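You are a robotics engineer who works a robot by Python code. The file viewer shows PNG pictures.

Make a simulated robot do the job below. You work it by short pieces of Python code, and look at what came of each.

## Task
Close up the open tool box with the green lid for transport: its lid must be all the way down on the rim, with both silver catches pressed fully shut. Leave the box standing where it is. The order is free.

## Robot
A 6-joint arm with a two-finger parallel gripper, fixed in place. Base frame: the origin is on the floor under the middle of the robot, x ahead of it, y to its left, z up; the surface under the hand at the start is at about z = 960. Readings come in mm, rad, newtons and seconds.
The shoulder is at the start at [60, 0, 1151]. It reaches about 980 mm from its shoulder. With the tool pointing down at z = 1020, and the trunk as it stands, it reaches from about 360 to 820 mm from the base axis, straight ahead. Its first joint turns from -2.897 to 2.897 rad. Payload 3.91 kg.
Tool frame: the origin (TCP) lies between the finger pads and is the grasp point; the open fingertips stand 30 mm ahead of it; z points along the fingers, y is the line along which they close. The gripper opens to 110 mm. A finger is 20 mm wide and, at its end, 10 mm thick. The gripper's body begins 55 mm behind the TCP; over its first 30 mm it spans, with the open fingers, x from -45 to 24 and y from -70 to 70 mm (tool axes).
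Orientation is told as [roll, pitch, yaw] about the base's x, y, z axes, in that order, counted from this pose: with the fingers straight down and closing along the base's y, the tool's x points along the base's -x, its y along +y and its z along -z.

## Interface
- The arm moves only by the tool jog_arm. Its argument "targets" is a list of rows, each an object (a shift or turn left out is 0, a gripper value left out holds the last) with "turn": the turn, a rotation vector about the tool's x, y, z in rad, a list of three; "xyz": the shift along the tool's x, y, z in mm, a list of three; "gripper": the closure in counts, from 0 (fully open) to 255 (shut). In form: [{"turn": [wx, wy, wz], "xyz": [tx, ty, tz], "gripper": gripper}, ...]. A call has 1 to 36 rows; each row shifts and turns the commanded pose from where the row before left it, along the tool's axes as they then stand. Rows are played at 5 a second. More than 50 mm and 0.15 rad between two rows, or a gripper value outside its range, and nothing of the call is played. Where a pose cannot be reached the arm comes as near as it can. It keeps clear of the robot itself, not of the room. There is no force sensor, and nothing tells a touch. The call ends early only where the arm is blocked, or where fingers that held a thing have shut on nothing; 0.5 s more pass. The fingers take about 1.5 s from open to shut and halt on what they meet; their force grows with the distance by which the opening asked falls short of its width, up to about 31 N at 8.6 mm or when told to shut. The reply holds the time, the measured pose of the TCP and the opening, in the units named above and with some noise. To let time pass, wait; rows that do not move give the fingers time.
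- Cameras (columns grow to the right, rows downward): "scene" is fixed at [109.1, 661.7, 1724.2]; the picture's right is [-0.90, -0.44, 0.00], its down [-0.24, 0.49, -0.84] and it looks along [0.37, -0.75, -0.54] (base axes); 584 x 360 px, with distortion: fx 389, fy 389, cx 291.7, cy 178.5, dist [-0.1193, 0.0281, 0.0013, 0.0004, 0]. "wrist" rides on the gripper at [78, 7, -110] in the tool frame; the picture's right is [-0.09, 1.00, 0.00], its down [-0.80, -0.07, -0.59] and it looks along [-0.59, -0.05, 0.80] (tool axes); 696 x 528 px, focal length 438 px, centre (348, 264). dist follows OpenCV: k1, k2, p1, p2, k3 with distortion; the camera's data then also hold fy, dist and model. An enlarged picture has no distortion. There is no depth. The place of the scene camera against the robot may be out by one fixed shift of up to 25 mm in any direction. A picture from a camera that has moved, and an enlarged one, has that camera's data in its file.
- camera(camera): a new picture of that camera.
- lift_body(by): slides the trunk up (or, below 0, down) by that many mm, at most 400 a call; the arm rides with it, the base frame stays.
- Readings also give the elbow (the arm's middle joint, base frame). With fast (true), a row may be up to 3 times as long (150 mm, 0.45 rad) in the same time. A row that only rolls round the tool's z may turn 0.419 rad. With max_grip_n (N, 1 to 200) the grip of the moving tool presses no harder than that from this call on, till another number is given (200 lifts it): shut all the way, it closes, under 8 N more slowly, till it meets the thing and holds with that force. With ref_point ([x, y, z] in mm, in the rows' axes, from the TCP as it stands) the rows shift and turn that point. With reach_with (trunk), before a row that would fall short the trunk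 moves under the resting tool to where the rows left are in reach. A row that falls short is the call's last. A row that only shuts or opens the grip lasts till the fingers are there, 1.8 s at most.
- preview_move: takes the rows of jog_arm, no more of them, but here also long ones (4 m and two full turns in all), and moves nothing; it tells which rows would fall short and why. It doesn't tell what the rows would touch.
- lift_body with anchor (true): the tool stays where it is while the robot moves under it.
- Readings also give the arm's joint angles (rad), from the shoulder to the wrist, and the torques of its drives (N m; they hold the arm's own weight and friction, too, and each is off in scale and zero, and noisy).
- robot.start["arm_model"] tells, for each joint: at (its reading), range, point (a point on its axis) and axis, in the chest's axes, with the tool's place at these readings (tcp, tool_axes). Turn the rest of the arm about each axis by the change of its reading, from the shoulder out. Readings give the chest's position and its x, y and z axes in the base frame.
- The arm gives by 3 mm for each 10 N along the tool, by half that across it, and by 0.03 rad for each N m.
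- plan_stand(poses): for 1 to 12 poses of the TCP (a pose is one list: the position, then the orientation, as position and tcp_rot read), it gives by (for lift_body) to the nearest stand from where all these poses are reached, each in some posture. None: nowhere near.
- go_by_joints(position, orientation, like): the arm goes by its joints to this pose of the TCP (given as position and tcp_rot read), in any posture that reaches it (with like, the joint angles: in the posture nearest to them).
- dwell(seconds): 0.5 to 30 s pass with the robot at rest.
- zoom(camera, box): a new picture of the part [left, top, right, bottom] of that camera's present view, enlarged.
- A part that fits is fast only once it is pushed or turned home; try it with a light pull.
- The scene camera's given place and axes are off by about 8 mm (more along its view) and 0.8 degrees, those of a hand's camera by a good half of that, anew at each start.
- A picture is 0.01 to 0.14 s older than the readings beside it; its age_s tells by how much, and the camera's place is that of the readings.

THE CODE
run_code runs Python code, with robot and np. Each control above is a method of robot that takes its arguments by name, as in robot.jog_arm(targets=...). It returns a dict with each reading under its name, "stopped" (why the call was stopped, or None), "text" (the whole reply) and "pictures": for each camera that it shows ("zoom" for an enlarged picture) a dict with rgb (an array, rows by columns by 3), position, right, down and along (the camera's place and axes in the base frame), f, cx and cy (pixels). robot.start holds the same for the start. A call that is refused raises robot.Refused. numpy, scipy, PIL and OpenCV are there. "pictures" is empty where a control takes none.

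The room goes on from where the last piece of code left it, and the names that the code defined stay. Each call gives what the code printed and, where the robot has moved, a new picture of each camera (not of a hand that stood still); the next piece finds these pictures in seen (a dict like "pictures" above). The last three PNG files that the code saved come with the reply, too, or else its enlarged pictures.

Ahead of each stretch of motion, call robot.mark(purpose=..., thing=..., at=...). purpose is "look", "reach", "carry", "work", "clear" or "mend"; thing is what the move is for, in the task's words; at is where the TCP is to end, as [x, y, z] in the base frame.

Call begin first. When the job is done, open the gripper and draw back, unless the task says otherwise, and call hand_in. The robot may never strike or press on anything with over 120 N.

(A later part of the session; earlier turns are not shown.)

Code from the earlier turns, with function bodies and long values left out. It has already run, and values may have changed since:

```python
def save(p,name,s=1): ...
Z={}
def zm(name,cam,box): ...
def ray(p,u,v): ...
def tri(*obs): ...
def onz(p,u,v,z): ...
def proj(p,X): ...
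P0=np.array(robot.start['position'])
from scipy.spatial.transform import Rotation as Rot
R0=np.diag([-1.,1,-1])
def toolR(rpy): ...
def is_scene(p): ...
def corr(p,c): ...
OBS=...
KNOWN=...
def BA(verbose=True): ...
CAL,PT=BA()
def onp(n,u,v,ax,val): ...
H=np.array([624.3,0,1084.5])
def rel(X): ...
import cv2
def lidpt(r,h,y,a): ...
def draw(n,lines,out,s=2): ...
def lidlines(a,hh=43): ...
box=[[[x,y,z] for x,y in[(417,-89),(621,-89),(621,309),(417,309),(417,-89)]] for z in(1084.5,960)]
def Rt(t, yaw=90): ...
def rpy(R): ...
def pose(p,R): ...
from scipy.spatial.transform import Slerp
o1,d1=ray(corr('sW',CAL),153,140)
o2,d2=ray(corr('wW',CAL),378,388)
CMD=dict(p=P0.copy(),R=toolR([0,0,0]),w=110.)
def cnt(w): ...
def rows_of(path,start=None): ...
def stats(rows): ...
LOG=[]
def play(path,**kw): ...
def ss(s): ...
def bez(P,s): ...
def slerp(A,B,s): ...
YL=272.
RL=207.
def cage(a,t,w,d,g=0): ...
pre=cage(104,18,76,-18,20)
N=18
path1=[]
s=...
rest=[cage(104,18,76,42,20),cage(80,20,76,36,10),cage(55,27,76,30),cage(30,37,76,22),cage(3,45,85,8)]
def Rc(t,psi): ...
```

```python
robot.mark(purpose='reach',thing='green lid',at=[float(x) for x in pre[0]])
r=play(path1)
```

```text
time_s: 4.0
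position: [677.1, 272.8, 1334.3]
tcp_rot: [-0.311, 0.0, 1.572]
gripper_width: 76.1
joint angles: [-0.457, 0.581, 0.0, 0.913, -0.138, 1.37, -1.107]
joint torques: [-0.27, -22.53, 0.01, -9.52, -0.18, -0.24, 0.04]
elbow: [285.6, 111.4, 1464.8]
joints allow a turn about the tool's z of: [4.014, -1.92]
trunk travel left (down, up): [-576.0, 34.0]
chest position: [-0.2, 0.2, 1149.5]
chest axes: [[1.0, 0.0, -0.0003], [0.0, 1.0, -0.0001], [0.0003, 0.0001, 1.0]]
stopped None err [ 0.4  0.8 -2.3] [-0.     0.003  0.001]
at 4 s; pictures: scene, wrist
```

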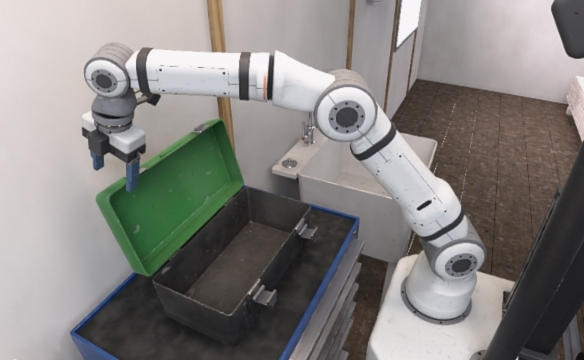

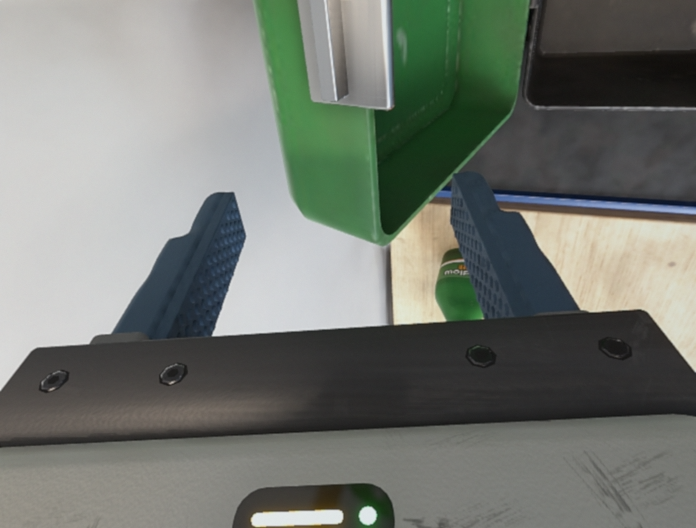

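```python
Z['w2']=seen['wrist'];P1=np.array(r['position']);R1=toolR(r['tcp_rot'])
zm('w2K','wrist',[270,0,430,121]);zm('w2H','wrist',[470,0,630,121]);zm('s2F','scene',[75,140,175,202])
for sx in(-10,10):
  for sy in(-38,38,48):
    X=P1+R1@[sx,sy,30];print(sx,sy,proj(corr('s2F',CAL),X).round(),proj(corr('w2',CAL),X).round())
print(proj(corr('w2H',CAL),PT['H1+']))
```

```text
-10 -38 [129. 183.] [251. 231.]
-10 38 [299. 290.] [451. 217.]
-10 48 [321. 304.] [478. 214.]
10 -38 [176. 156.] [239. 184.]
10 38 [342. 260.] [454. 167.]
10 48 [365. 274.] [483. 164.]
[288.61332297  23.55308686]
at 4 s; pictures: 064_zoom.png, 065_zoom.png, 066_zoom.png
```

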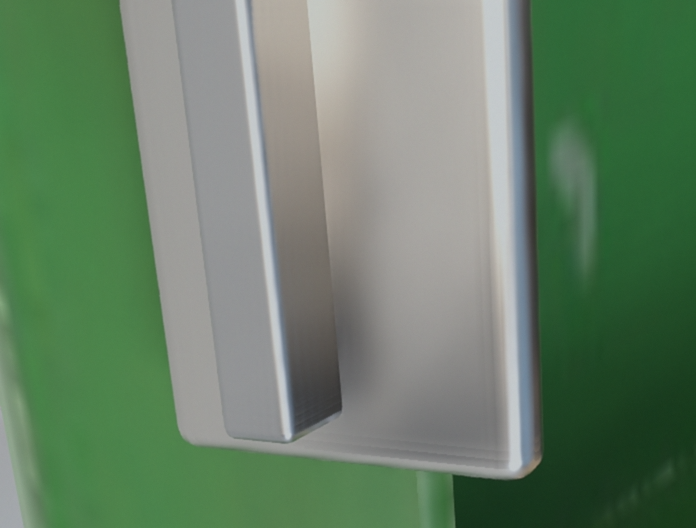

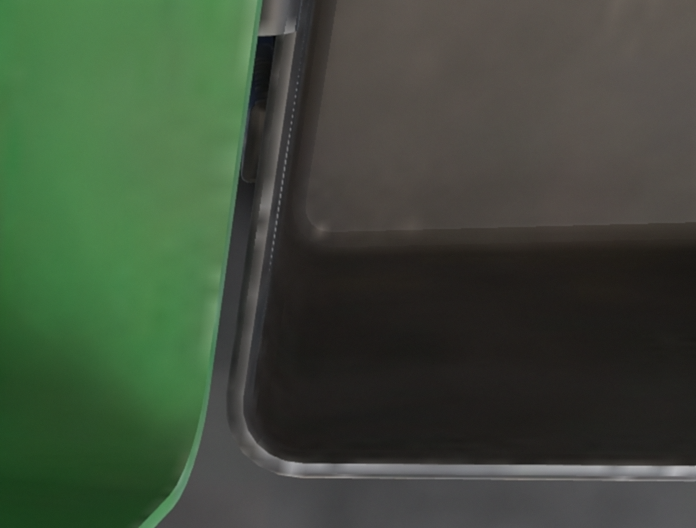

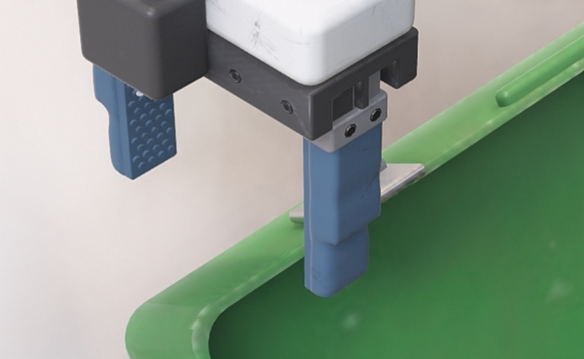

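```python
w0=robot.start['pictures']['wrist']
A0=np.stack([w0['right'],w0['down'],w0['along']],1);CT=R0.T@A0
def tcp_from_cam(p):
    R=np.stack([p['right'],p['down'],p['along']],1)@CT.T
    return p['position']-R@[78,7,-110],R
for p in(w0,Z['w1'],Z['w2'],Z['w2K']):
    x,R=tcp_from_cam(p);print(x.round(1),rpy(R).round(4))
P0c,_=tcp_from_cam(w0);P1c,R1c=tcp_from_cam(Z['w2'])
KNOWN=[(n,u,v,X-P0+P0c) for n,u,v,X in KNOWN[:8]]
KNOWN+=[('s2F',132,180,P1c+R1c@[-10,-38,30]),('s2F',176,153,P1c+R1c@[10,-38,30]),('s2F',303,287,P1c+R1c@[-10,38,30]),('s2F',325,299,P1c+R1c@[-10,48,30]),('s2F',368,272,P1c+R1c@[10,48,30])]
OBS['H1+'].append(('w2H',277,33))
OBS['Klow']=[('sK',245,219),('w2K',517,470)]
OBS['Khigh']=[('sK',161,214),('w2K',184,441)]
OBS['lug1']=[('sK',198,183),('w2K',287,438)]
OBS['lug2']=[('sK',184,183),('w2K',228,435)]
OBS['lug3']=[('sK',209,207),('w2K',342,414)]
CAL,PT=BA()
```

```text
[ 317.   150.7 1468.9] [ 0.  0. -0.]
[ 317.   150.7 1468.9] [ 0.  0. -0.]
[ 677.5  272.1 1335.3] [-3.1020e-01 -7.0000e-04  1.5719e+00]
[ 677.5  272.1 1335.3] [-3.1020e-01 -7.0000e-04  1.5719e+00]
cost 8.871670622673177 max 1.4926947466955236 n 59
[ 2.74510e+00  2.23904e+01 -5.37160e+00 -4.70000e-03 -4.40000e-03
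  1.06000e-02  2.33370e+00 -8.78400e-01  5.33000e-02 -8.70000e-03
 -5.80000e-03 -1.60000e-03]
Ap+ [ 414.9  244.  1083.4] [0.7 0.7 1.2]
Ap- [ 414.8  199.7 1083.4] [0.8 0.8 1.2]
Ah+ [ 375.2  239.2 1073.8] [0.8 0.8 1.4]
Ah- [ 375.9  204.  1072.3] [0.8 0.8 1.5]
Bp+ [ 415.9   21.  1083.5] [1.1 1.1 1.2]
Bp- [ 415.5  -23.8 1083.4] [1.1 1.3 1.2]
Bh+ [ 376.3   16.3 1073.1] [1.1 1.3 1.8]
Bh- [ 376.7  -19.7 1071.9] [1.2 1.4 1.8]
spot [ 783.8 -561.   857. ] [5.5 6.6 6.3]
knob [ 734.6 -578.9  883.8] [5.4 7.1 6.3]
cart [ 329.7 -222.4  967.5] [1.8 2.6 2.8]
drawer [ 289.2 -179.9  926.3] [1.8 2.3 2.7]
H1+ [ 625.9  242.8 1084.2] [0.6 0.5 1.2]
H1- [ 625.3  202.8 1084.2] [0.9 0.8 1.2]
H2+ [ 626.2   19.6 1084.1] [1.2 1.2 1.2]
H2- [ 626.   -20.8 1084.2] [1.3 1.3 1.2]
scr [ 621.7  -25.6 1064.4] [1.6 1.5 2. ]
scr2 [ 619.8  264.7 1076.1] [1.  0.7 1.6]
Klow [ 671.7  240.4 1293.2] [0.7 0.5 0.8]
Khigh [ 702.3  240.7 1286.4] [0.8 0.5 0.9]
lug1 [ 689.   237.2 1297.4] [0.7 0.5 0.9]
lug2 [ 694.3  237.3 1296.1] [0.8 0.5 0.9]
lug3 [ 686.9  237.5 1290.7] [0.7 0.5 0.9]
at 4 s; pictures: none, as the robot has not moved
```

```python
H=np.array([626.5,0,1084.3]);RL=209.5
CMD['p']=P1c.copy()
p_in=cage(102.5,18,76,42,20)
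path2=[]
for i in range(1,7):
    s=ss(i/6);path2.append((CMD['p']*(1-s)+p_in[0]*s,p_in[1],76))
N=20
for i in range(1,N+1):
    s=ss(i/N)
    path2.append(cage(102.5+(52-102.5)*s,18+(29-18)*s,76,42+(30-42)*s,20*max(0,1-s*2)))
print(stats(rows_of(path2)))
robot.mark(purpose='work',thing='green lid',at=[float(x) for x in path2[-1][0]])
r=play(path2)
```

```text
(26, np.float64(14.0), np.float64(0.014))
time_s: 9.7
position: [526.4, 273.5, 1273.0]
tcp_rot: [-0.522, 0.001, 1.574]
gripper_width: 76.1
joint angles: [-0.641, 0.145, 0.0, 1.775, -0.412, 0.833, -0.712]
joint torques: [1.69, -10.04, 0.27, -6.76, -0.19, 0.09, 0.08]
elbow: [135.9, 57.8, 1542.7]
joints allow a turn about the tool's z of: [3.665, -2.269]
trunk travel left (down, up): [-576.0, 34.0]
chest position: [-1.0, -0.3, 1150.9]
chest axes: [[1.0, 0.0, 0.0011], [0.0, 1.0, 0.0], [-0.0011, 0.0, 1.0]]
stopped None err [-4.4  1.5  5.2] [-0.001 -0.016  0.003]
at 10 s; pictures: scene, wrist
```

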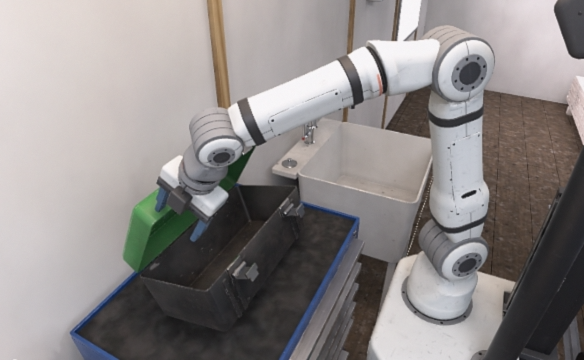

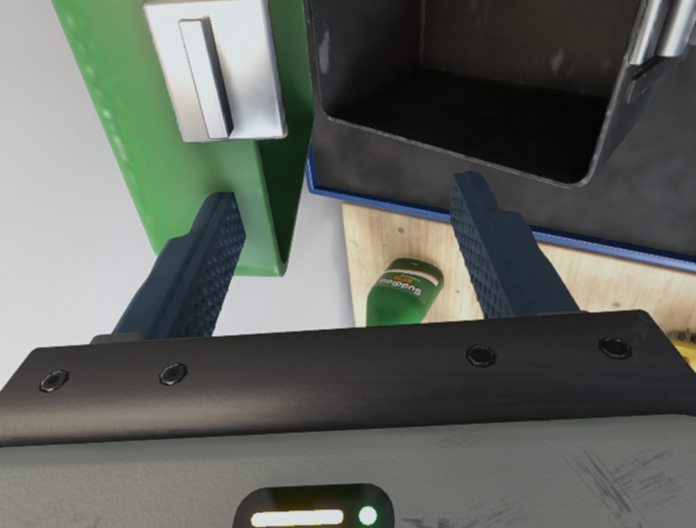

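```python
Z['w3']=seen['wrist']
zm('s3','scene',[100,140,340,345]);zm('s3F','scene',[110,160,250,280]);zm('s3A','scene',[205,240,285,290])
print(tcp_from_cam(Z['w3']))
```

```text
(array([ 527.10525161,  273.40699908, 1270.04157262]), array([[ 4.7928000e-03, -8.6699993e-01,  4.9827355e-01],
       [-9.9998917e-01, -4.6380600e-03,  1.5943400e-03],
       [ 9.3839000e-04, -4.9832562e-01, -8.6703193e-01]]))
at 10 s; pictures: 069_zoom.png, 070_zoom.png, 071_zoom.png
```

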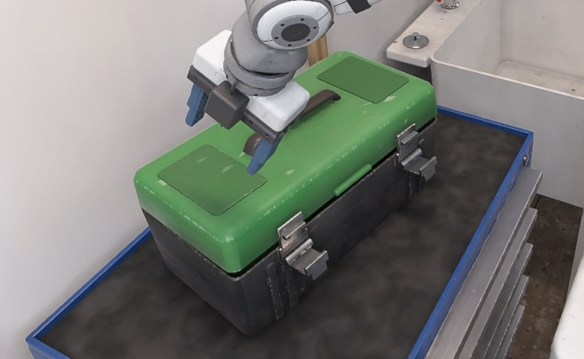

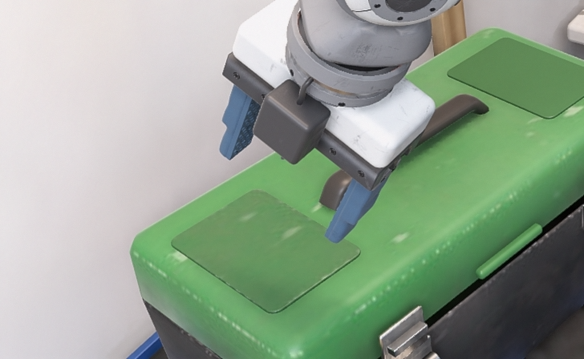

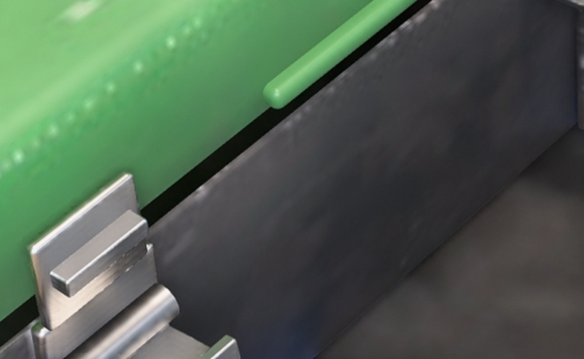

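```python
print(r['pictures'].keys())
ims=[]
for k,p in r['pictures'].items(): print(k,p['age_s']);ims.append(p['rgb'])
a=robot.camera(camera='scene');b=robot.camera(camera='wrist');print(b['text'])
Z['w4']=b['pictures']['wrist']
if ims:
    h=max(i.shape[0] for i in ims);save(np.hstack([np.pad(i,((0,h-i.shape[0]),(0,0),(0,0))) for i in ims]),'a.png')
save(b['pictures']['wrist'],'b.png')
box=[[[x,y,z] for x,y in[(418,-89),(623,-89),(623,309),(418,309),(418,-89)]] for z in(1083,960)]
zm('s4','scene',[100,140,340,345]);draw('s4',box,'c.png')
```

```text
dict_keys([])
taken
at 10 s; pictures: b.png, c.png
```

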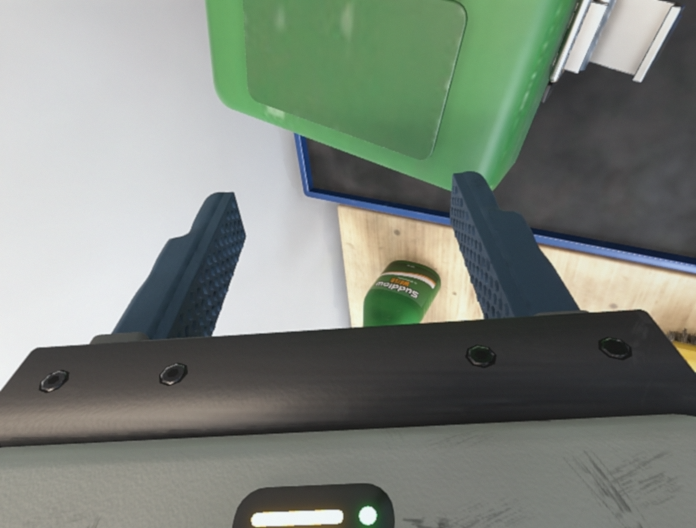

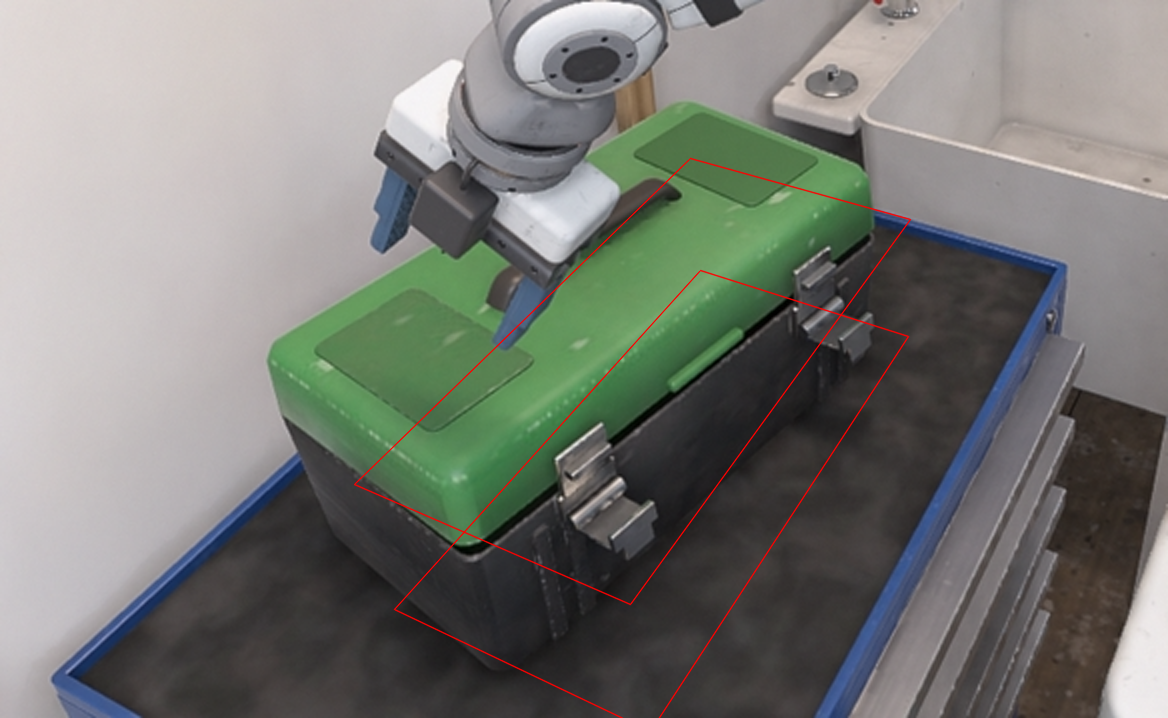

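```python
import time
time.sleep(1)
s5=robot.zoom(camera='scene',box=[100,140,340,345])['pictures']['zoom'];Z['s5']=s5
g=lambda p:cv2.GaussianBlur(p['rgb'].astype(np.float32),(0,0),1.5)
print('diff',np.abs(g(s5)-g(Z['s4'])).max())
zm('s4A','scene',[195,255,265,305]);zm('s4B','scene',[255,200,325,248]);zm('w4A','wrist',[530,0,696,126])
```

```text
diff 1.4609909
at 10 s; pictures: 076_zoom.png, 077_zoom.png, 078_zoom.png
```

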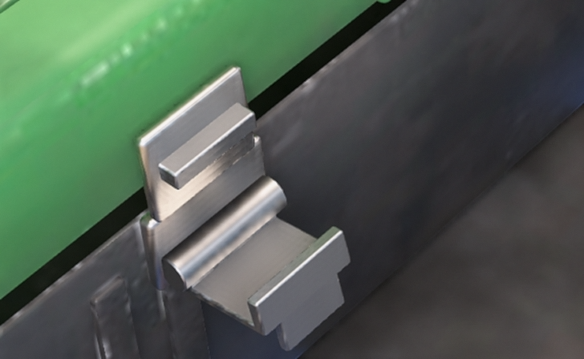

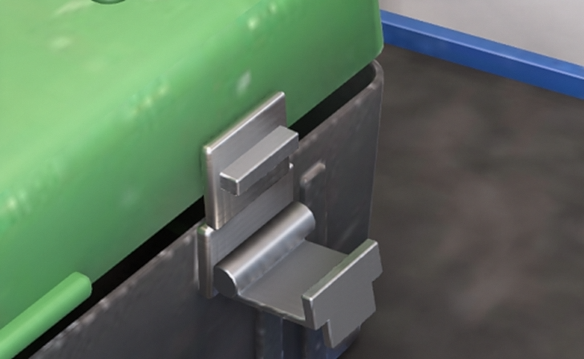

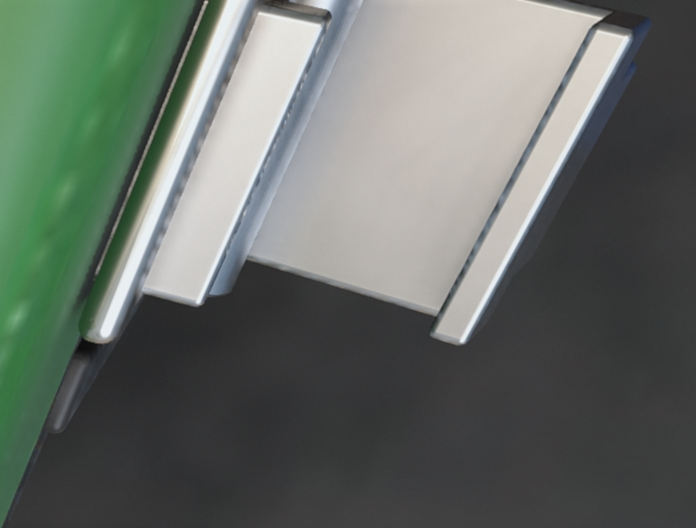

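```python
def tri2(*obs): return tri(*[(corr(n,CAL),u,v) for n,u,v in obs])
print('Ah+',tri2(('s4A',253,301),('w4A',447,338)),'Ah-',tri2(('s4A',337,229),('w4A',615,31)))
print('Ktop+',tri2(('s4A',143,141),('w4A',100,337)))
print('lug top outer +',tri2(('s4A',175,174),('w4A',200,300)),'-',tri2(('s4A',254,112),('w4A',325,22)))
Ah=PT['Ah+'][2]
for n,uv in[('s4A',(253,301)),('s4A',(337,229)),('s4B',(307,296)),('s4B',(373,241))]: print('hook',onp(n,*uv,2,1073))
for n,uv in[('s4A',(146,222)),('s4B',(203,230))]: print('plate+',onp(n,*uv,2,1083.4))
print('orig',PT['Ap+'],PT['Bp+'])
for i,(p,R,w) in enumerate(path2):
    print(i,p.round(1),'rear tip',(p+R@[0,-38,30]).round(1),round(float(np.hypot(*((p+R@[0,-38,30])-H)[[0,2]])),1))
```

```text
Ah+ (array([ 459.8,  269. , 1075.1]), [0.0, 0.0]) Ah- (array([ 452.4,  235.6, 1075. ]), [0.0, 0.0])
Ktop+ (array([ 496.8,  260.6, 1116.4]), [1.6, 1.6])
lug top outer + (array([ 488. ,  259.1, 1105.2]), [1.7, 1.7]) - (array([ 480.9,  230.2, 1106.7]), [0.9, 0.9])
hook [ 461.   267.7 1073. ]
hook [ 453.4  234.3 1073. ]
hook [ 412.5   49.6 1073. ]
hook [ 404.5   16.3 1073. ]
plate+ [ 500.6  263.8 1083.4]
plate+ [ 452.    45.9 1083.4]
orig [ 414.8729569   243.961444   1083.44854408] [ 415.88671031   21.00035771 1083.4595089 ]
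0 [ 678.6  272.1 1331.5] rear tip [ 724.   272.1 1314.7] 250.2
1 [ 681.4  272.1 1321.8] rear tip [ 726.8  272.1 1305. ] 242.4
2 [ 685.1  272.1 1309.2] rear tip [ 730.5  272.1 1292.4] 232.6
3 [ 688.7  272.  1296.6] rear tip [ 734.1  272.  1279.8] 223.1
4 [ 691.5  272.  1286.9] rear tip [ 737.   272.  1270.1] 216.1
5 [ 692.7  272.  1283. ] rear tip [ 738.1  272.  1266.2] 213.4
6 [ 691.6  272.  1283.5] rear tip [ 737.1  272.  1266.7] 213.3
7 [ 688.6  272.  1284.8] rear tip [ 734.1  272.  1268.3] 213.1
8 [ 683.8  272.  1286.8] rear tip [ 729.4  272.  1270.6] 212.8
9 [ 677.4  272.  1289.2] rear tip [ 723.1  272.  1273.4] 212.3
10 [ 669.6  272.  1291.8] rear tip [ 715.5  272.  1276.4] 211.7
11 [ 660.6  272.  1294.2] rear tip [ 706.6  272.  1279.3] 210.8
12 [ 650.6  272.  1296.2] rear tip [ 696.8  272.  1281.9] 209.7
13 [ 639.9  272.  1297.6] rear tip [ 686.3  272.  1284. ] 208.4
14 [ 628.8  272.  1298.4] rear tip [ 675.4  272.  1285.3] 206.9
15 [ 617.5  272.  1298.3] rear tip [ 664.3  272.  1285.9] 205.1
16 [ 603.6  272.  1296.1] rear tip [ 650.6  272.  1284.5] 201.6
17 [ 590.3  272.  1293.2] rear tip [ 637.4  272.  1282.2] 198.2
18 [ 577.7  272.  1289.6] rear tip [ 625.   272.  1279.2] 194.9
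19 [ 566.2  272.  1285.5] rear tip [ 613.6  272.  1275.7] 191.9
20 [ 556.   272.  1281.3] rear tip [ 603.6  272.  1272. ] 189.1
21 [ 547.4  272.  1277.2] rear tip [ 595.   272.  1268.4] 186.8
22 [ 540.3  272.  1273.4] rear tip [ 588.   272.  1265.1] 184.8
23 [ 535.1  272.  1270.5] rear tip [ 582.9  272.  1262.4] 183.4
24 [ 531.9  272.  1268.5] rear tip [ 579.6  272.  1260.6] 182.4
25 [ 530.8  272.  1267.8] rear tip [ 578.5  272.  1260. ] 182.1
at 10 s; pictures: none, as the robot has not moved
```

```python
zm('s4P','scene',[115,195,235,295]);zm('w4P','wrist',[200,0,560,273]);zm('s4H','scene',[170,150,310,250])
```

```text
at 10 s; pictures: 079_zoom.png, 080_zoom.png, 081_zoom.png
```

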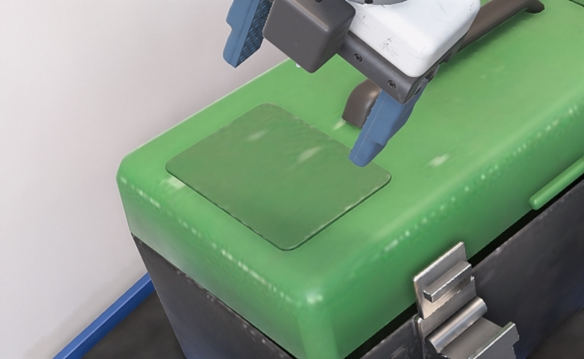

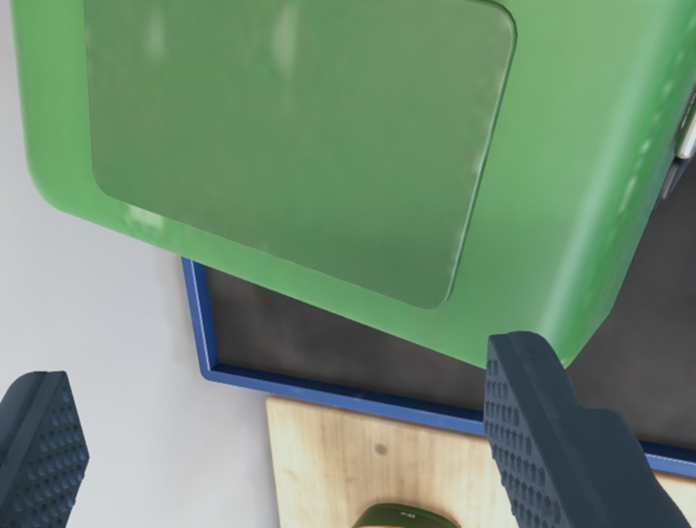

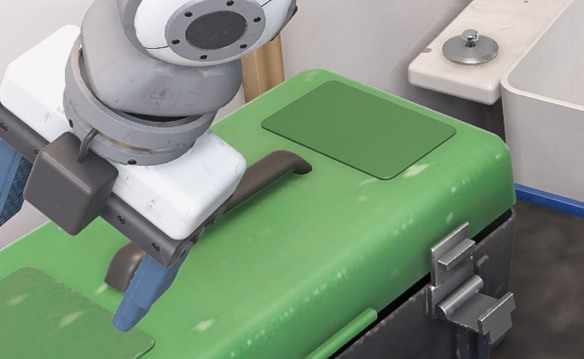

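```python
OBS['n_Ah+']=[('s4A',253,301),('w4A',447,338)];OBS['n_Ah-']=[('s4A',337,229),('w4A',615,31)]
OBS['n_lug+']=[('s4A',175,174),('w4A',200,300)];OBS['n_lug-']=[('s4A',254,112),('w4A',325,22)]
OBS['n_K']=[('s4A',143,141),('w4A',100,337)]
OBS['m1']=[('s4P',257,135),('w4P',156,38)];OBS['m2']=[('s4P',307,154),('w4P',286,40)];OBS['m3']=[('s4P',174,183),('w4P',146,217)]
OBS['pf+']=[('s4P',287,249),('w4P',441,305)];OBS['pf-']=[('s4P',391,178),('w4P',510,12)];OBS['pb+']=[('s4P',166,167),('w4P',99,189)]
CAL,PT=BA()
class Box:
    def __init__(s,c,yaw): s.c=np.array([c[0],c[1],0.]);s.yaw=yaw;s.R=Rot.from_euler('z',yaw,degrees=True).as_matrix()
    def w(s,p): return s.c+s.R@np.array(p,float)
    def l(s,X): return s.R.T@(np.array(X,float)-s.c)
def box_from(a,b):
    # a,b: the +y top corners of the catches' base plates
    d=a-b;yaw=np.degrees(np.arctan2(-d[0],d[1]));R=Rot.from_euler('z',yaw,degrees=True).as_matrix()
    return Box((a+b)/2+R@[104.5,-22.3,0],yaw)
B0=box_from(PT['Ap+'],PT['Bp+']);B1=box_from(onp('s4A',146,222,2,PT['Ap+'][2]),onp('s4B',203,230,2,PT['Ap+'][2]))
print(B0.c,B0.yaw,B1.c,B1.yaw)
for n in PT:
    if n[0] in'nmp': print(n,B1.l(PT[n]).round(1))
for n in('Ah+','Ah-','Bh+','Bh-','H1+'): print(n,B0.l(PT[n]).round(1))
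print('handle feet',B1.l(onp('s4H',106,283,2,1135)).round(),B1.l(onp('s4H',124,291,2,1135)).round(),B1.l(onp('s4H',312,169,2,1135)).round())
```

```text
cost 112.458643679462 max 4.648001651271617 n 70
[ 2.01200e+00  2.44982e+01 -1.18115e+01 -2.00000e-03 -6.00000e-04
  5.20000e-03  1.32550e+00 -4.30000e-03 -3.23780e+00 -4.00000e-03
 -1.04000e-02 -5.60000e-03]
Ap+ [ 413.3  241.6 1078.7] [0.7 0.6 1.1]
Ap- [ 413.3  196.7 1078.6] [0.7 0.7 1.1]
Ah+ [ 373.2  236.6 1068.9] [0.7 0.7 1.3]
Ah- [ 373.9  200.9 1067.4] [0.8 0.7 1.4]
Bp+ [ 414.8   15.1 1078.8] [1.  1.  1.1]
Bp- [ 414.5  -30.5 1078.7] [1.1 1.1 1.1]
Bh+ [ 374.4   10.4 1068.7] [1.1 1.1 1.7]
Bh- [ 374.9  -26.2 1067.7] [1.2 1.3 1.8]
spot [ 787.  -576.5  850.5] [4.9 6.1 6. ]
knob [ 737.4 -594.9  877.8] [4.8 6.6 6.1]
cart [ 326.8 -232.8  962.6] [1.7 2.3 2.7]
drawer [ 285.4 -189.7  921.1] [1.6 2.  2.6]
H1+ [ 627.3  240.6 1078.4] [0.6 0.4 1.1]
H1- [ 626.4  199.9 1078.5] [0.8 0.7 1.1]
H2+ [ 628.1   13.8 1078.5] [1.1 1.  1.1]
H2- [ 628.1  -27.4 1078.5] [1.2 1.1 1.1]
scr [ 623.1  -31.9 1059.3] [1.5 1.4 2. ]
scr2 [ 620.8  262.5 1070. ] [1.  0.7 1.5]
Klow [ 673.6  239.9 1290.4] [0.7 0.5 0.8]
Khigh [ 705.2  240.1 1283.3] [0.7 0.5 0.8]
lug1 [ 691.6  236.6 1294.5] [0.7 0.5 0.8]
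lug2 [ 697.   236.7 1293.1] [0.7 0.5 0.8]
lug3 [ 689.4  236.8 1287.7] [0.7 0.5 0.8]
n_Ah+ [ 460.   268.  1070.4] [0.5 0.5 1.1]
n_Ah- [ 452.5  233.9 1069.9] [0.6 0.5 1.2]
n_lug+ [ 488.3  257.7 1100.4] [0.6 0.5 1.1]
n_lug- [ 481.3  228.2 1101.7] [0.6 0.5 1.1]
n_K [ 497.3  259.4 1111.8] [0.6 0.5 1.1]
m1 [ 639.4  226.3 1142.6] [0.9 0.6 1.2]
m2 [ 596.9  227.3 1143.5] [0.8 0.5 1.2]
m3 [ 658.1  279.9 1139.2] [0.9 0.6 1.1]
pf+ [ 553.   295.7 1143.8] [0.7 0.5 1. ]
pf- [ 536.4  222.  1144.2] [0.7 0.5 1.1]
pb+ [ 674.1  271.2 1139.9] [0.9 0.6 1.2]
[518.6666342  106.74602288   0.        ] 0.38396932246626925 [572.73485653 107.21524408   0.        ] -12.320579893932006
n_Ah+ [-144.4  133.  1070.4]
n_Ah- [-144.5   98.1 1069.9]
n_lug+ [-114.6  129.  1100.4]
n_lug- [-115.2   98.7 1101.7]
n_K [-106.2  132.5 1111.8]
m1 [  39.7  130.6 1142.6]
m2 [  -2.   122.5 1143.5]
m3 [  46.6  186.9 1139.2]
pf+ [ -59.5  179.9 1143.8]
pf- [ -60.   104.4 1144.2]
pb+ [  64.1  181.9 1139.9]
Ah+ [-144.6  130.9 1068.9]
Ah- [-144.2   95.1 1067.4]
Bh+ [-144.9  -95.3 1068.7]
Bh- [-144.7 -131.9 1067.7]
H1+ [ 109.6  133.1 1078.4]
handle feet [  18.   82. 1135.] [   3.   80. 1135.] [ 1.000e+00 -8.900e+01  1.135e+03]
at 10 s; pictures: none, as the robot has not moved
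```

```python
for n in('w3','w4','w4A','w4P'):
    x,R=tcp_from_cam(Z[n]);print(n,x.round(1),rpy(R).round(4))
def resid():
    for n in OBS:
        out=[]
        for im,u,v in OBS[n]:
            q=corr(im,CAL);d=np.linalg.norm(PT[n]-q['position']);out.append((im,((proj(q,PT[n])-[u,v])/q['f']*d).round(1).tolist()))
        print(n,out)
resid()
x,R=tcp_from_cam(Z['w4P'])
for sx in(-10,10):
  for sy in(-48,-38,38,48): print(sx,sy,proj(corr('s3F',CAL),x+R@[sx,sy,30]).round())
```

```text
w3 [ 527.1  273.4 1270. ] [-5.2160e-01  9.0000e-04  1.5756e+00]
w4 [ 529.   273.3 1266.7] [-5.0850e-01  6.0000e-04  1.5741e+00]
w4A [ 529.   273.3 1266.7] [-5.0850e-01  6.0000e-04  1.5741e+00]
w4P [ 529.   273.3 1266.7] [-5.0850e-01  6.0000e-04  1.5741e+00]
Ap+ [('sA', [-0.0, 0.0]), ('wA', [-0.0, -0.0])]
Ap- [('sA', [0.5, -0.1]), ('wA', [0.4, 0.4])]
Ah+ [('sA', [0.0, 0.0]), ('wA', [0.0, 0.0])]
Ah- [('sA', [0.3, 0.1]), ('wA', [0.1, 0.3])]
Bp+ [('sB', [-0.3, 0.4]), ('wB', [-0.3, -0.1])]
Bp- [('sB', [0.3, 0.1]), ('wB', [0.1, 0.2])]
Bh+ [('sB', [0.0, 0.0]), ('wB', [0.0, 0.0])]
Bh- [('sB', [-0.1, -0.0]), ('wB', [-0.0, -0.1])]
spot [('sS', [-0.0, -0.0]), ('wS', [-0.0, -0.0])]
knob [('sS', [-0.4, -0.3]), ('wS', [-0.1, -0.4])]
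cart [('sC', [0.1, 0.0]), ('wC', [0.0, 0.1])]
drawer [('sC', [0.1, 0.0]), ('wC', [0.0, 0.1])]
H1+ [('sH', [-0.1, 0.0]), ('wH2', [0.3, 0.4]), ('w2H', [0.3, -0.3])]
H1- [('sH', [-0.1, 0.0]), ('wH2', [-0.1, -0.1])]
H2+ [('sH2', [-0.0, 0.1]), ('wH', [-0.0, 0.0])]
H2- [('sH2', [-0.2, 0.2]), ('wH', [-0.2, -0.1])]
scr [('sH2', [0.0, 0.0]), ('wH', [0.0, 0.0])]
scr2 [('sH', [-0.2, -0.2]), ('wH2', [-0.0, -0.3])]
Klow [('sK', [-1.0, -0.2]), ('w2K', [0.9, -0.7])]
Khigh [('sK', [-1.0, -0.4]), ('w2K', [0.9, -0.7])]
lug1 [('sK', [-0.6, -0.2]), ('w2K', [0.6, -0.4])]
lug2 [('sK', [-0.8, -0.3]), ('w2K', [0.7, -0.6])]
lug3 [('sK', [-0.4, -0.1]), ('w2K', [0.4, -0.3])]
n_Ah+ [('s4A', [-1.8, -0.1]), ('w4A', [1.1, -0.5])]
n_Ah- [('s4A', [-1.5, 0.1]), ('w4A', [0.8, -0.3])]
n_lug+ [('s4A', [0.7, 0.1]), ('w4A', [-0.5, 0.2])]
n_lug- [('s4A', [-0.2, -0.0]), ('w4A', [0.1, -0.0])]
n_K [('s4A', [0.4, 0.1]), ('w4A', [-0.3, 0.1])]
m1 [('s4P', [0.8, 0.7]), ('w4P', [-1.0, 0.3])]
m2 [('s4P', [1.8, 1.1]), ('w4P', [-1.9, 0.6])]
m3 [('s4P', [0.7, 0.7]), ('w4P', [-0.9, 0.3])]
pf+ [('s4P', [2.6, 1.3]), ('w4P', [-2.8, 0.9])]
pf- [('s4P', [1.8, 0.5]), ('w4P', [-1.5, 0.5])]
pb+ [('s4P', [-0.3, -0.3]), ('w4P', [0.4, -0.1])]
-10 -48 [217. 152.]
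-10 -38 [229. 161.]
-10 38 [321. 235.]
-10 48 [333. 245.]
10 -48 [239. 135.]
10 -38 [251. 144.]
10 38 [341. 216.]
10 48 [352. 226.]
at 10 s; pictures: none, as the robot has not moved
```

```python
NEW={n:OBS.pop(n) for n in list(OBS) if n[0] in'nmp'}
CAL,PT=BA(False)
B0=box_from(PT['Ap+'],PT['Bp+']);B1=box_from(onp('s4A',146,222,2,PT['Ap+'][2]),onp('s4B',203,230,2,PT['Ap+'][2]))
print(B0.c,B0.yaw,B1.c,B1.yaw)
L=[]
for n,o in NEW.items():
    x,e=tri2(*o);print(n,x,B1.l(x).round(1),e)
    a,d=ray(corr(o[1][0],CAL),*o[1][1:]);t=(x-a)@d;L.append([a+d*(t-25),a+d*(t+25)])
draw('s4P',L,'a.png',2)
print(ray(Z['s4P'],416,277)[1],ray(Z['s4A'],143,141)[1])
zm('w4P2','wrist',[200,0,696,376]);save(Z['w4P2'],'b.png',1.6)
```

```text
[519.98014544 110.6562642    0.        ] 0.2605090979286989 [573.33508284 110.37679613   0.        ] -12.57893523749306
n_Ah+ [ 459.8  269.  1075.1] [-145.4  130.1 1075.1] [0.0, 0.0]
n_Ah- [ 452.4  235.6 1075. ] [-145.3   95.9 1075. ] [0.0, 0.0]
n_lug+ [ 488.   259.1 1105.2] [-115.7  126.6 1105.2] [1.7, 1.7]
n_lug- [ 480.9  230.2 1106.7] [-116.3   96.8 1106.7] [0.9, 0.9]
n_K [ 496.8  260.6 1116.4] [-107.4  129.9 1116.4] [1.6, 1.6]
m1 [ 635.7  228.4 1146.6] [  35.2  128.8 1146.6] [3.4, 3.4]
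m2 [ 593.8  229.5 1148.2] [  -6.   120.7 1148.2] [3.8, 3.8]
m3 [ 654.9  280.8 1142.4] [  42.5  184.1 1142.4] [3.6, 3.6]
pf+ [ 551.4  296.  1147.6] [ -61.8  176.4 1147.6] [4.5, 4.5]
pf- [ 534.7  224.3 1149.2] [ -62.5  102.8 1149.2] [2.8, 2.8]
pb+ [ 670.8  272.4 1142.9] [  59.8  179.4 1142.9] [2.5, 2.5]
[ 0.47893849 -0.50859571 -0.71550565] [ 0.47878015 -0.50749398 -0.71639335]
at 10 s; pictures: a.png, b.png
```

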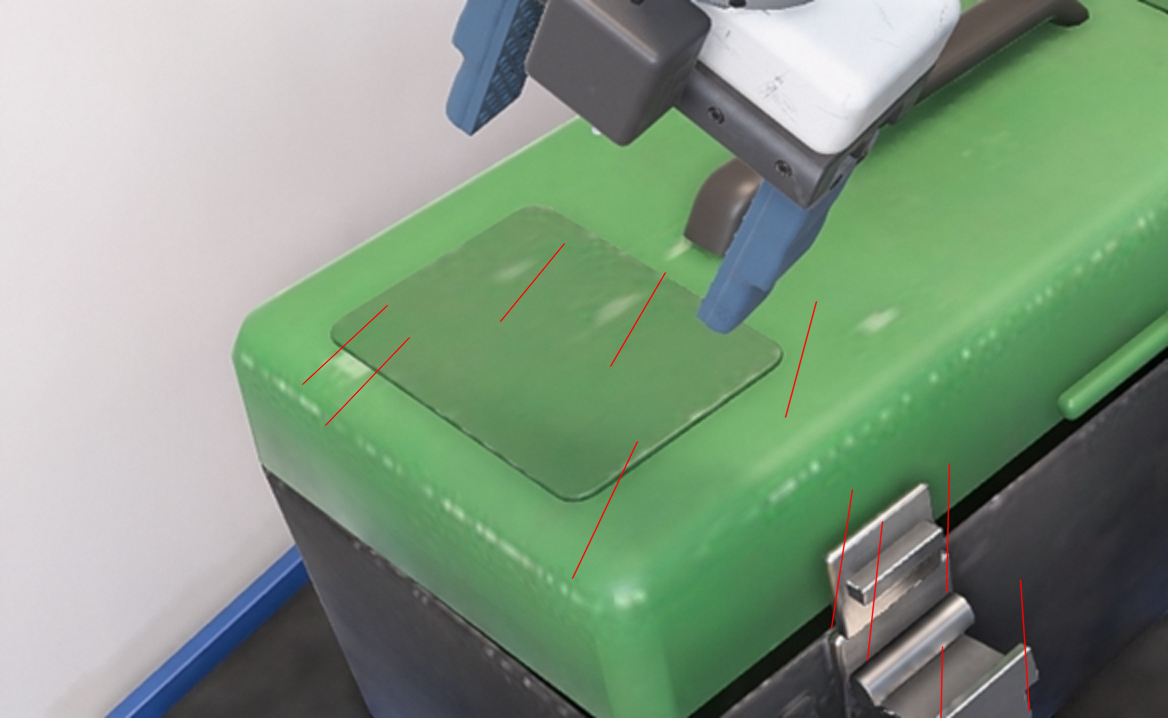

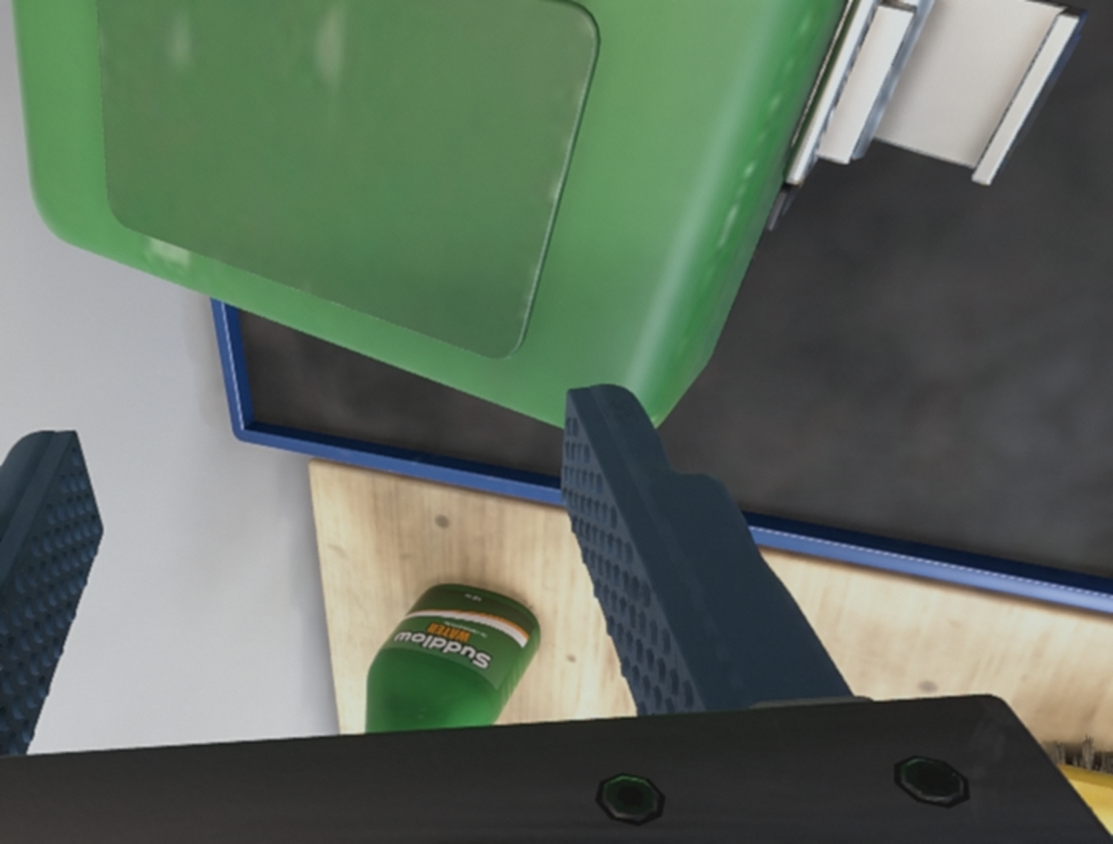

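```python
r=robot.dwell(seconds=0.5);print(r['text'])
zm('s6A','scene',[195,255,265,305]);zm('s6B','scene',[255,200,325,248]);zm('s6P','scene',[115,195,235,295])
```

```text
time_s: 10.6
position: [528.8, 274.0, 1269.5]
tcp_rot: [-0.507, 0.002, 1.573]
gripper_width: 76.1
joint angles: [-0.635, 0.155, 0.0, 1.77, -0.396, 0.838, -0.728]
joint torques: [-0.02, -14.17, 0.28, -8.75, -0.3, -0.34, -0.01]
elbow: [139.1, 60.5, 1538.6]
trunk travel left (down, up): [-576.0, 34.0]
chest position: [-0.1, -0.5, 1150.8]
chest axes: [[1.0, 0.0, -0.0001], [0.0, 1.0, -0.0001], [0.0001, 0.0001, 1.0]]
at 11 s; pictures: scene, wrist, 084_zoom.png, 085_zoom.png, 086_zoom.png
```

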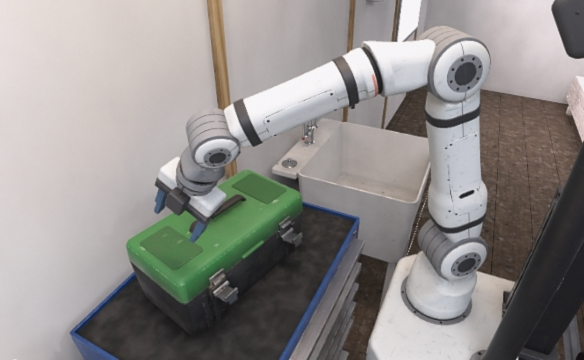

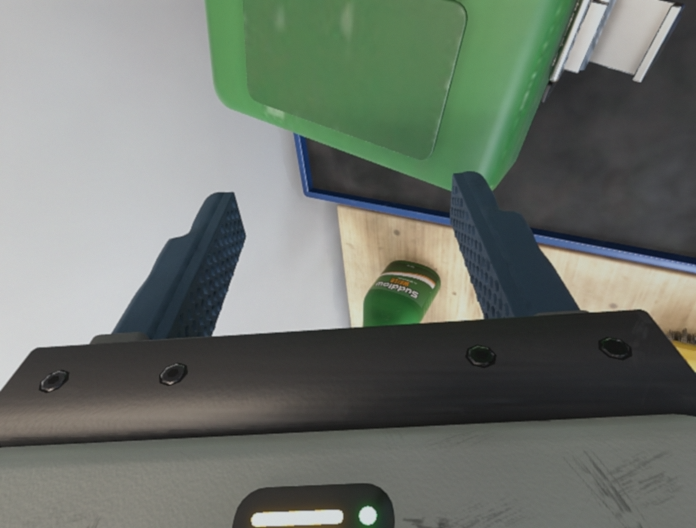

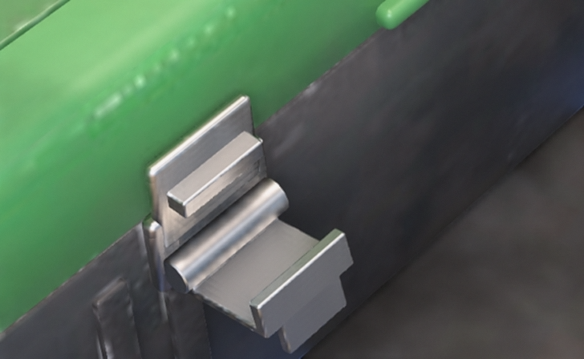

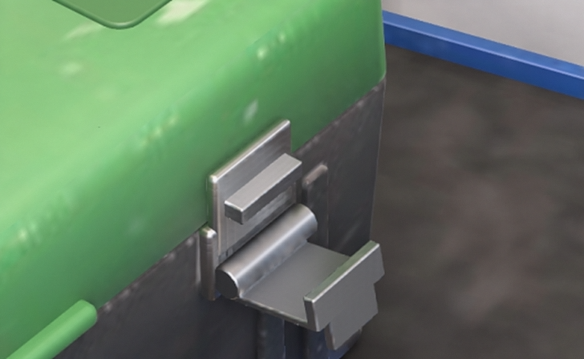

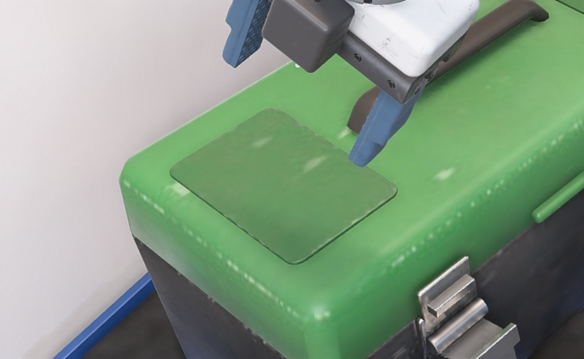

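```python
OBS['n_Ah+']=[('s6A',255,304),('w4A',447,338)];OBS['n_Ah-']=[('s6A',339,232),('w4A',615,31)]
OBS['n_lug+']=[('s6A',184,204),('w4A',200,300)];OBS['n_lug-']=[('s6A',262,141),('w4A',325,22)]
OBS['n_K']=[('s6A',152,171),('w4A',100,337)]
OBS['m1']=[('s6P',262,142),('w4P',156,38)];OBS['m2']=[('s6P',314,164),('w4P',286,40)];OBS['m3']=[('s6P',179,189),('w4P',146,217)]
CAL,PT=BA()
zp=PT['Ap+'][2]
B0=box_from(PT['Ap+'],PT['Bp+']);B1=box_from(onp('s6A',148,225,2,zp),onp('s6B',205,232,2,zp))
print(B0.c,B0.yaw,B1.c,B1.yaw)
for n in PT:
    if n[0] in'nmp': print(n,B1.l(PT[n]).round(1))
for n in('Ah+','Ah-','Bh+','Bh-','H1+'): print(n,B0.l(PT[n]).round(1))
def onl(B,n,u,v,ax,val):
    o,d=ray(corr(n,CAL),u,v);o=B.l(o);d=B.R.T@d;return (o+d*(val-o[ax])/d[ax]).round(1)
for n,uv in dict(axis=(178,276),hooktip=(255,304),hookbase=(264,338),flapnear=(196,292),flapfar=(254,331)).items(): print(n,onl(B1,'s6A',*uv,1,129.3))
print('tab',onl(B1,'s6A',290,353,1,123.3),onl(B1,'s6A',347,304,1,99.3))
for n,uv in dict(axis=(227,283),hooktip=(309,298),hookbase=(316,331),flapnear=(242,298),flapfar=(306,326)).items(): print(n,onl(B1,'s6B',*uv,1,-93.7))
print('tab',onl(B1,'s6B',334,350,1,-99.7),onl(B1,'s6B',377,312,1,-123.7))
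zm('s6H','scene',[170,150,310,250])
```

```text
cost 14.312418804771772 max 1.5568453479800357 n 67
[ 5.32600e-01  2.33527e+01 -7.73990e+00 -3.60000e-03 -7.00000e-04
  1.01000e-02  2.39960e+00 -2.41600e-01 -1.65530e+00 -6.60000e-03
 -7.50000e-03 -8.00000e-04]
Ap+ [ 414.3  243.9 1082.5] [0.7 0.6 1.1]
Ap- [ 414.2  199.4 1082.5] [0.7 0.7 1.1]
Ah+ [ 374.5  239.1 1072.9] [0.7 0.7 1.3]
Ah- [ 375.1  203.7 1071.3] [0.8 0.7 1.4]
Bp+ [ 414.9   19.8 1082.6] [1.  1.  1.1]
Bp- [ 414.5  -25.2 1082.5] [1.1 1.1 1.1]
Bh+ [ 375.1   15.1 1072.2] [1.1 1.2 1.7]
Bh- [ 375.5  -21.  1071.1] [1.2 1.3 1.8]
spot [ 779.9 -561.5  858.8] [4.9 6.  5.9]
knob [ 730.8 -579.3  885.7] [4.8 6.5 6. ]
cart [ 327.5 -224.4  966.9] [1.7 2.3 2.7]
drawer [ 286.9 -181.7  925.6] [1.6 2.1 2.6]
H1+ [ 625.7  242.2 1083.3] [0.6 0.5 1.1]
H1- [ 625.1  202.2 1083.3] [0.9 0.7 1.1]
H2+ [ 625.8   18.2 1083.2] [1.1 1.  1.1]
H2- [ 625.6  -22.4 1083.3] [1.2 1.1 1.1]
scr [ 621.1  -27.2 1063.6] [1.5 1.4 2. ]
scr2 [ 619.8  264.3 1075. ] [1.  0.7 1.5]
Klow [ 671.8  240.3 1292.7] [0.7 0.5 0.8]
Khigh [ 702.7  240.5 1285.9] [0.7 0.5 0.8]
lug1 [ 689.3  236.9 1296.8] [0.7 0.5 0.8]
lug2 [ 694.7  237.1 1295.5] [0.7 0.5 0.8]
lug3 [ 687.2  237.2 1290.2] [0.7 0.5 0.8]
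n_Ah+ [ 459.1  269.1 1073.2] [0.5 0.5 1.1]
n_Ah- [ 451.5  235.3 1072.8] [0.6 0.5 1.2]
n_lug+ [ 487.   260.6 1093.7] [0.6 0.5 1.1]
n_lug- [ 480.   230.7 1094.3] [0.6 0.5 1.2]
n_K [ 496.   262.2 1105.2] [0.6 0.5 1.1]
m1 [ 636.2  227.5 1141.7] [0.9 0.6 1.2]
m2 [ 594.2  228.6 1140.7] [0.8 0.6 1.2]
m3 [ 654.7  280.5 1139.2] [0.9 0.6 1.1]
[519.16951436 109.84282759   0.        ] 0.16759439867248066 [571.67018032 110.34429807   0.        ] -12.598105908927481
n_Ah+ [-144.5  130.3 1073.2]
n_Ah- [-144.6   95.8 1072.8]
n_lug+ [-115.4  128.1 1093.7]
n_lug- [-115.7   97.5 1094.3]
n_K [-107.   131.7 1105.2]
m1 [  37.4  128.4 1141.7]
m2 [  -3.8  120.3 1140.7]
m3 [  43.9  184.2 1139.2]
Ah+ [-144.3  129.7 1072.9]
Ah- [-143.8   94.3 1071.3]
Bh+ [-144.3  -94.3 1072.2]
Bh- [-144.1 -130.5 1071.1]
H1+ [ 106.9  132.  1083.3]
axis [-107.6  129.3 1057.3]
hooktip [-143.6  129.3 1071.5]
hookbase [-145.4  129.3 1057.7]
flapnear [-115.4  129.3 1055.9]
flapfar [-141.1  129.3 1057.6]
tab [-148.8  123.3 1047.6] [-148.5   99.3 1046.6]
axis [-110.   -93.7 1060.7]
hooktip [-144.8  -93.7 1073.4]
hookbase [-147.6  -93.7 1060.7]
flapnear [-116.3  -93.7 1057.6]
flapfar [-143.4  -93.7 1060.5]
tab [-150.2  -99.7 1049.5] [-149.6 -123.7 1048.5]
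at 11 s; pictures: 088_zoom.png
```

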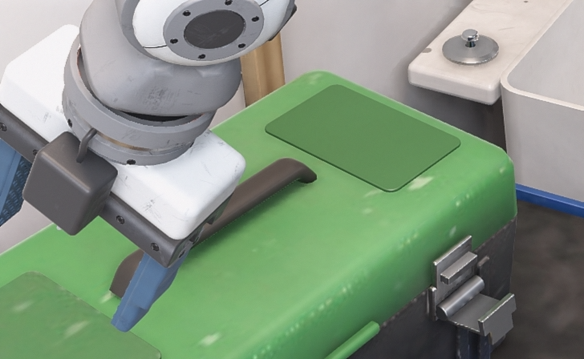

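```python
PIV=np.array([-110.,1061.5])
def flap(s,o,th):
    th=np.radians(th);return PIV+s*np.array([-np.cos(th),np.sin(th)])+o*np.array([-np.sin(th),-np.cos(th)])
def tipE(B,ex,y,ez,t,psi=0,w=0):
    R=Rc(t,B.yaw+psi);return B.w([ex,y,ez])-R@[0,-10,30],R,w
def onflap(B,y,th,t,L,push=0):
    n=np.array([np.cos(np.radians(t)),np.sin(np.radians(t))]);z=np.array([n[1],-n[0]])
    cs=[flap(38.2,17.3,th),flap(35,17.3,th)];T=cs[0]+n*min(0,(cs[1]-cs[0])@n)
    E=T+L*z;return tipE(B,E[0]+push,y,E[1],t)
for t0 in(28,32,35,38):
    for y in(112,-112):
        ps=[tipE(B1,-162,y,1090,t0-8),tipE(B1,-160,y,1050,t0),tipE(B1,-150,y,1034,t0),onflap(B1,y,7,t0,19),onflap(B1,y,30,t0-3,18),onflap(B1,y,60,t0-10,16),onflap(B1,y,90,15,16)]
        print(t0,y,robot.plan_stand(poses=[pose(p,R) for p,R,w in ps])['text'].split('\n')[0])
for th,t,L in[(7,33,19),(30,30,18),(60,23,17),(90,15,16)]:
    p,R,w=onflap(B1,112,th,t,L);print(th,'E',B1.l(p+R@[0,-10,30]).round(1),'body corner',B1.l(p+R@[0,-70,-55]).round(1),'low',B1.l(p+R@[0,10,30]).round(1))
```

```text
28 112 by: 0.0
28 -112 by: -100.0
32 112 by: 0.0
32 -112 by: -200.0
35 112 by: 0.0
35 -112 by: None
38 112 by: 0.0
38 -112 by: None
7 E [-139.7  112.  1033. ] body corner [-135.6  112.  1137. ] low [-156.4  112.  1022.2]
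30 E [-142.7  112.  1050. ] body corner [-133.3  112.  1153.6] low [-160.1  112.  1040. ]
60 E [-137.4  112.  1070.3] body corner [-115.4  112.  1172. ] low [-155.8  112.  1062.5]
90 E [-124.  112. 1084.] body corner [ -88.   112.  1181.7] low [-143.3  112.  1078.9]
at 11 s; pictures: scene, wrist
```

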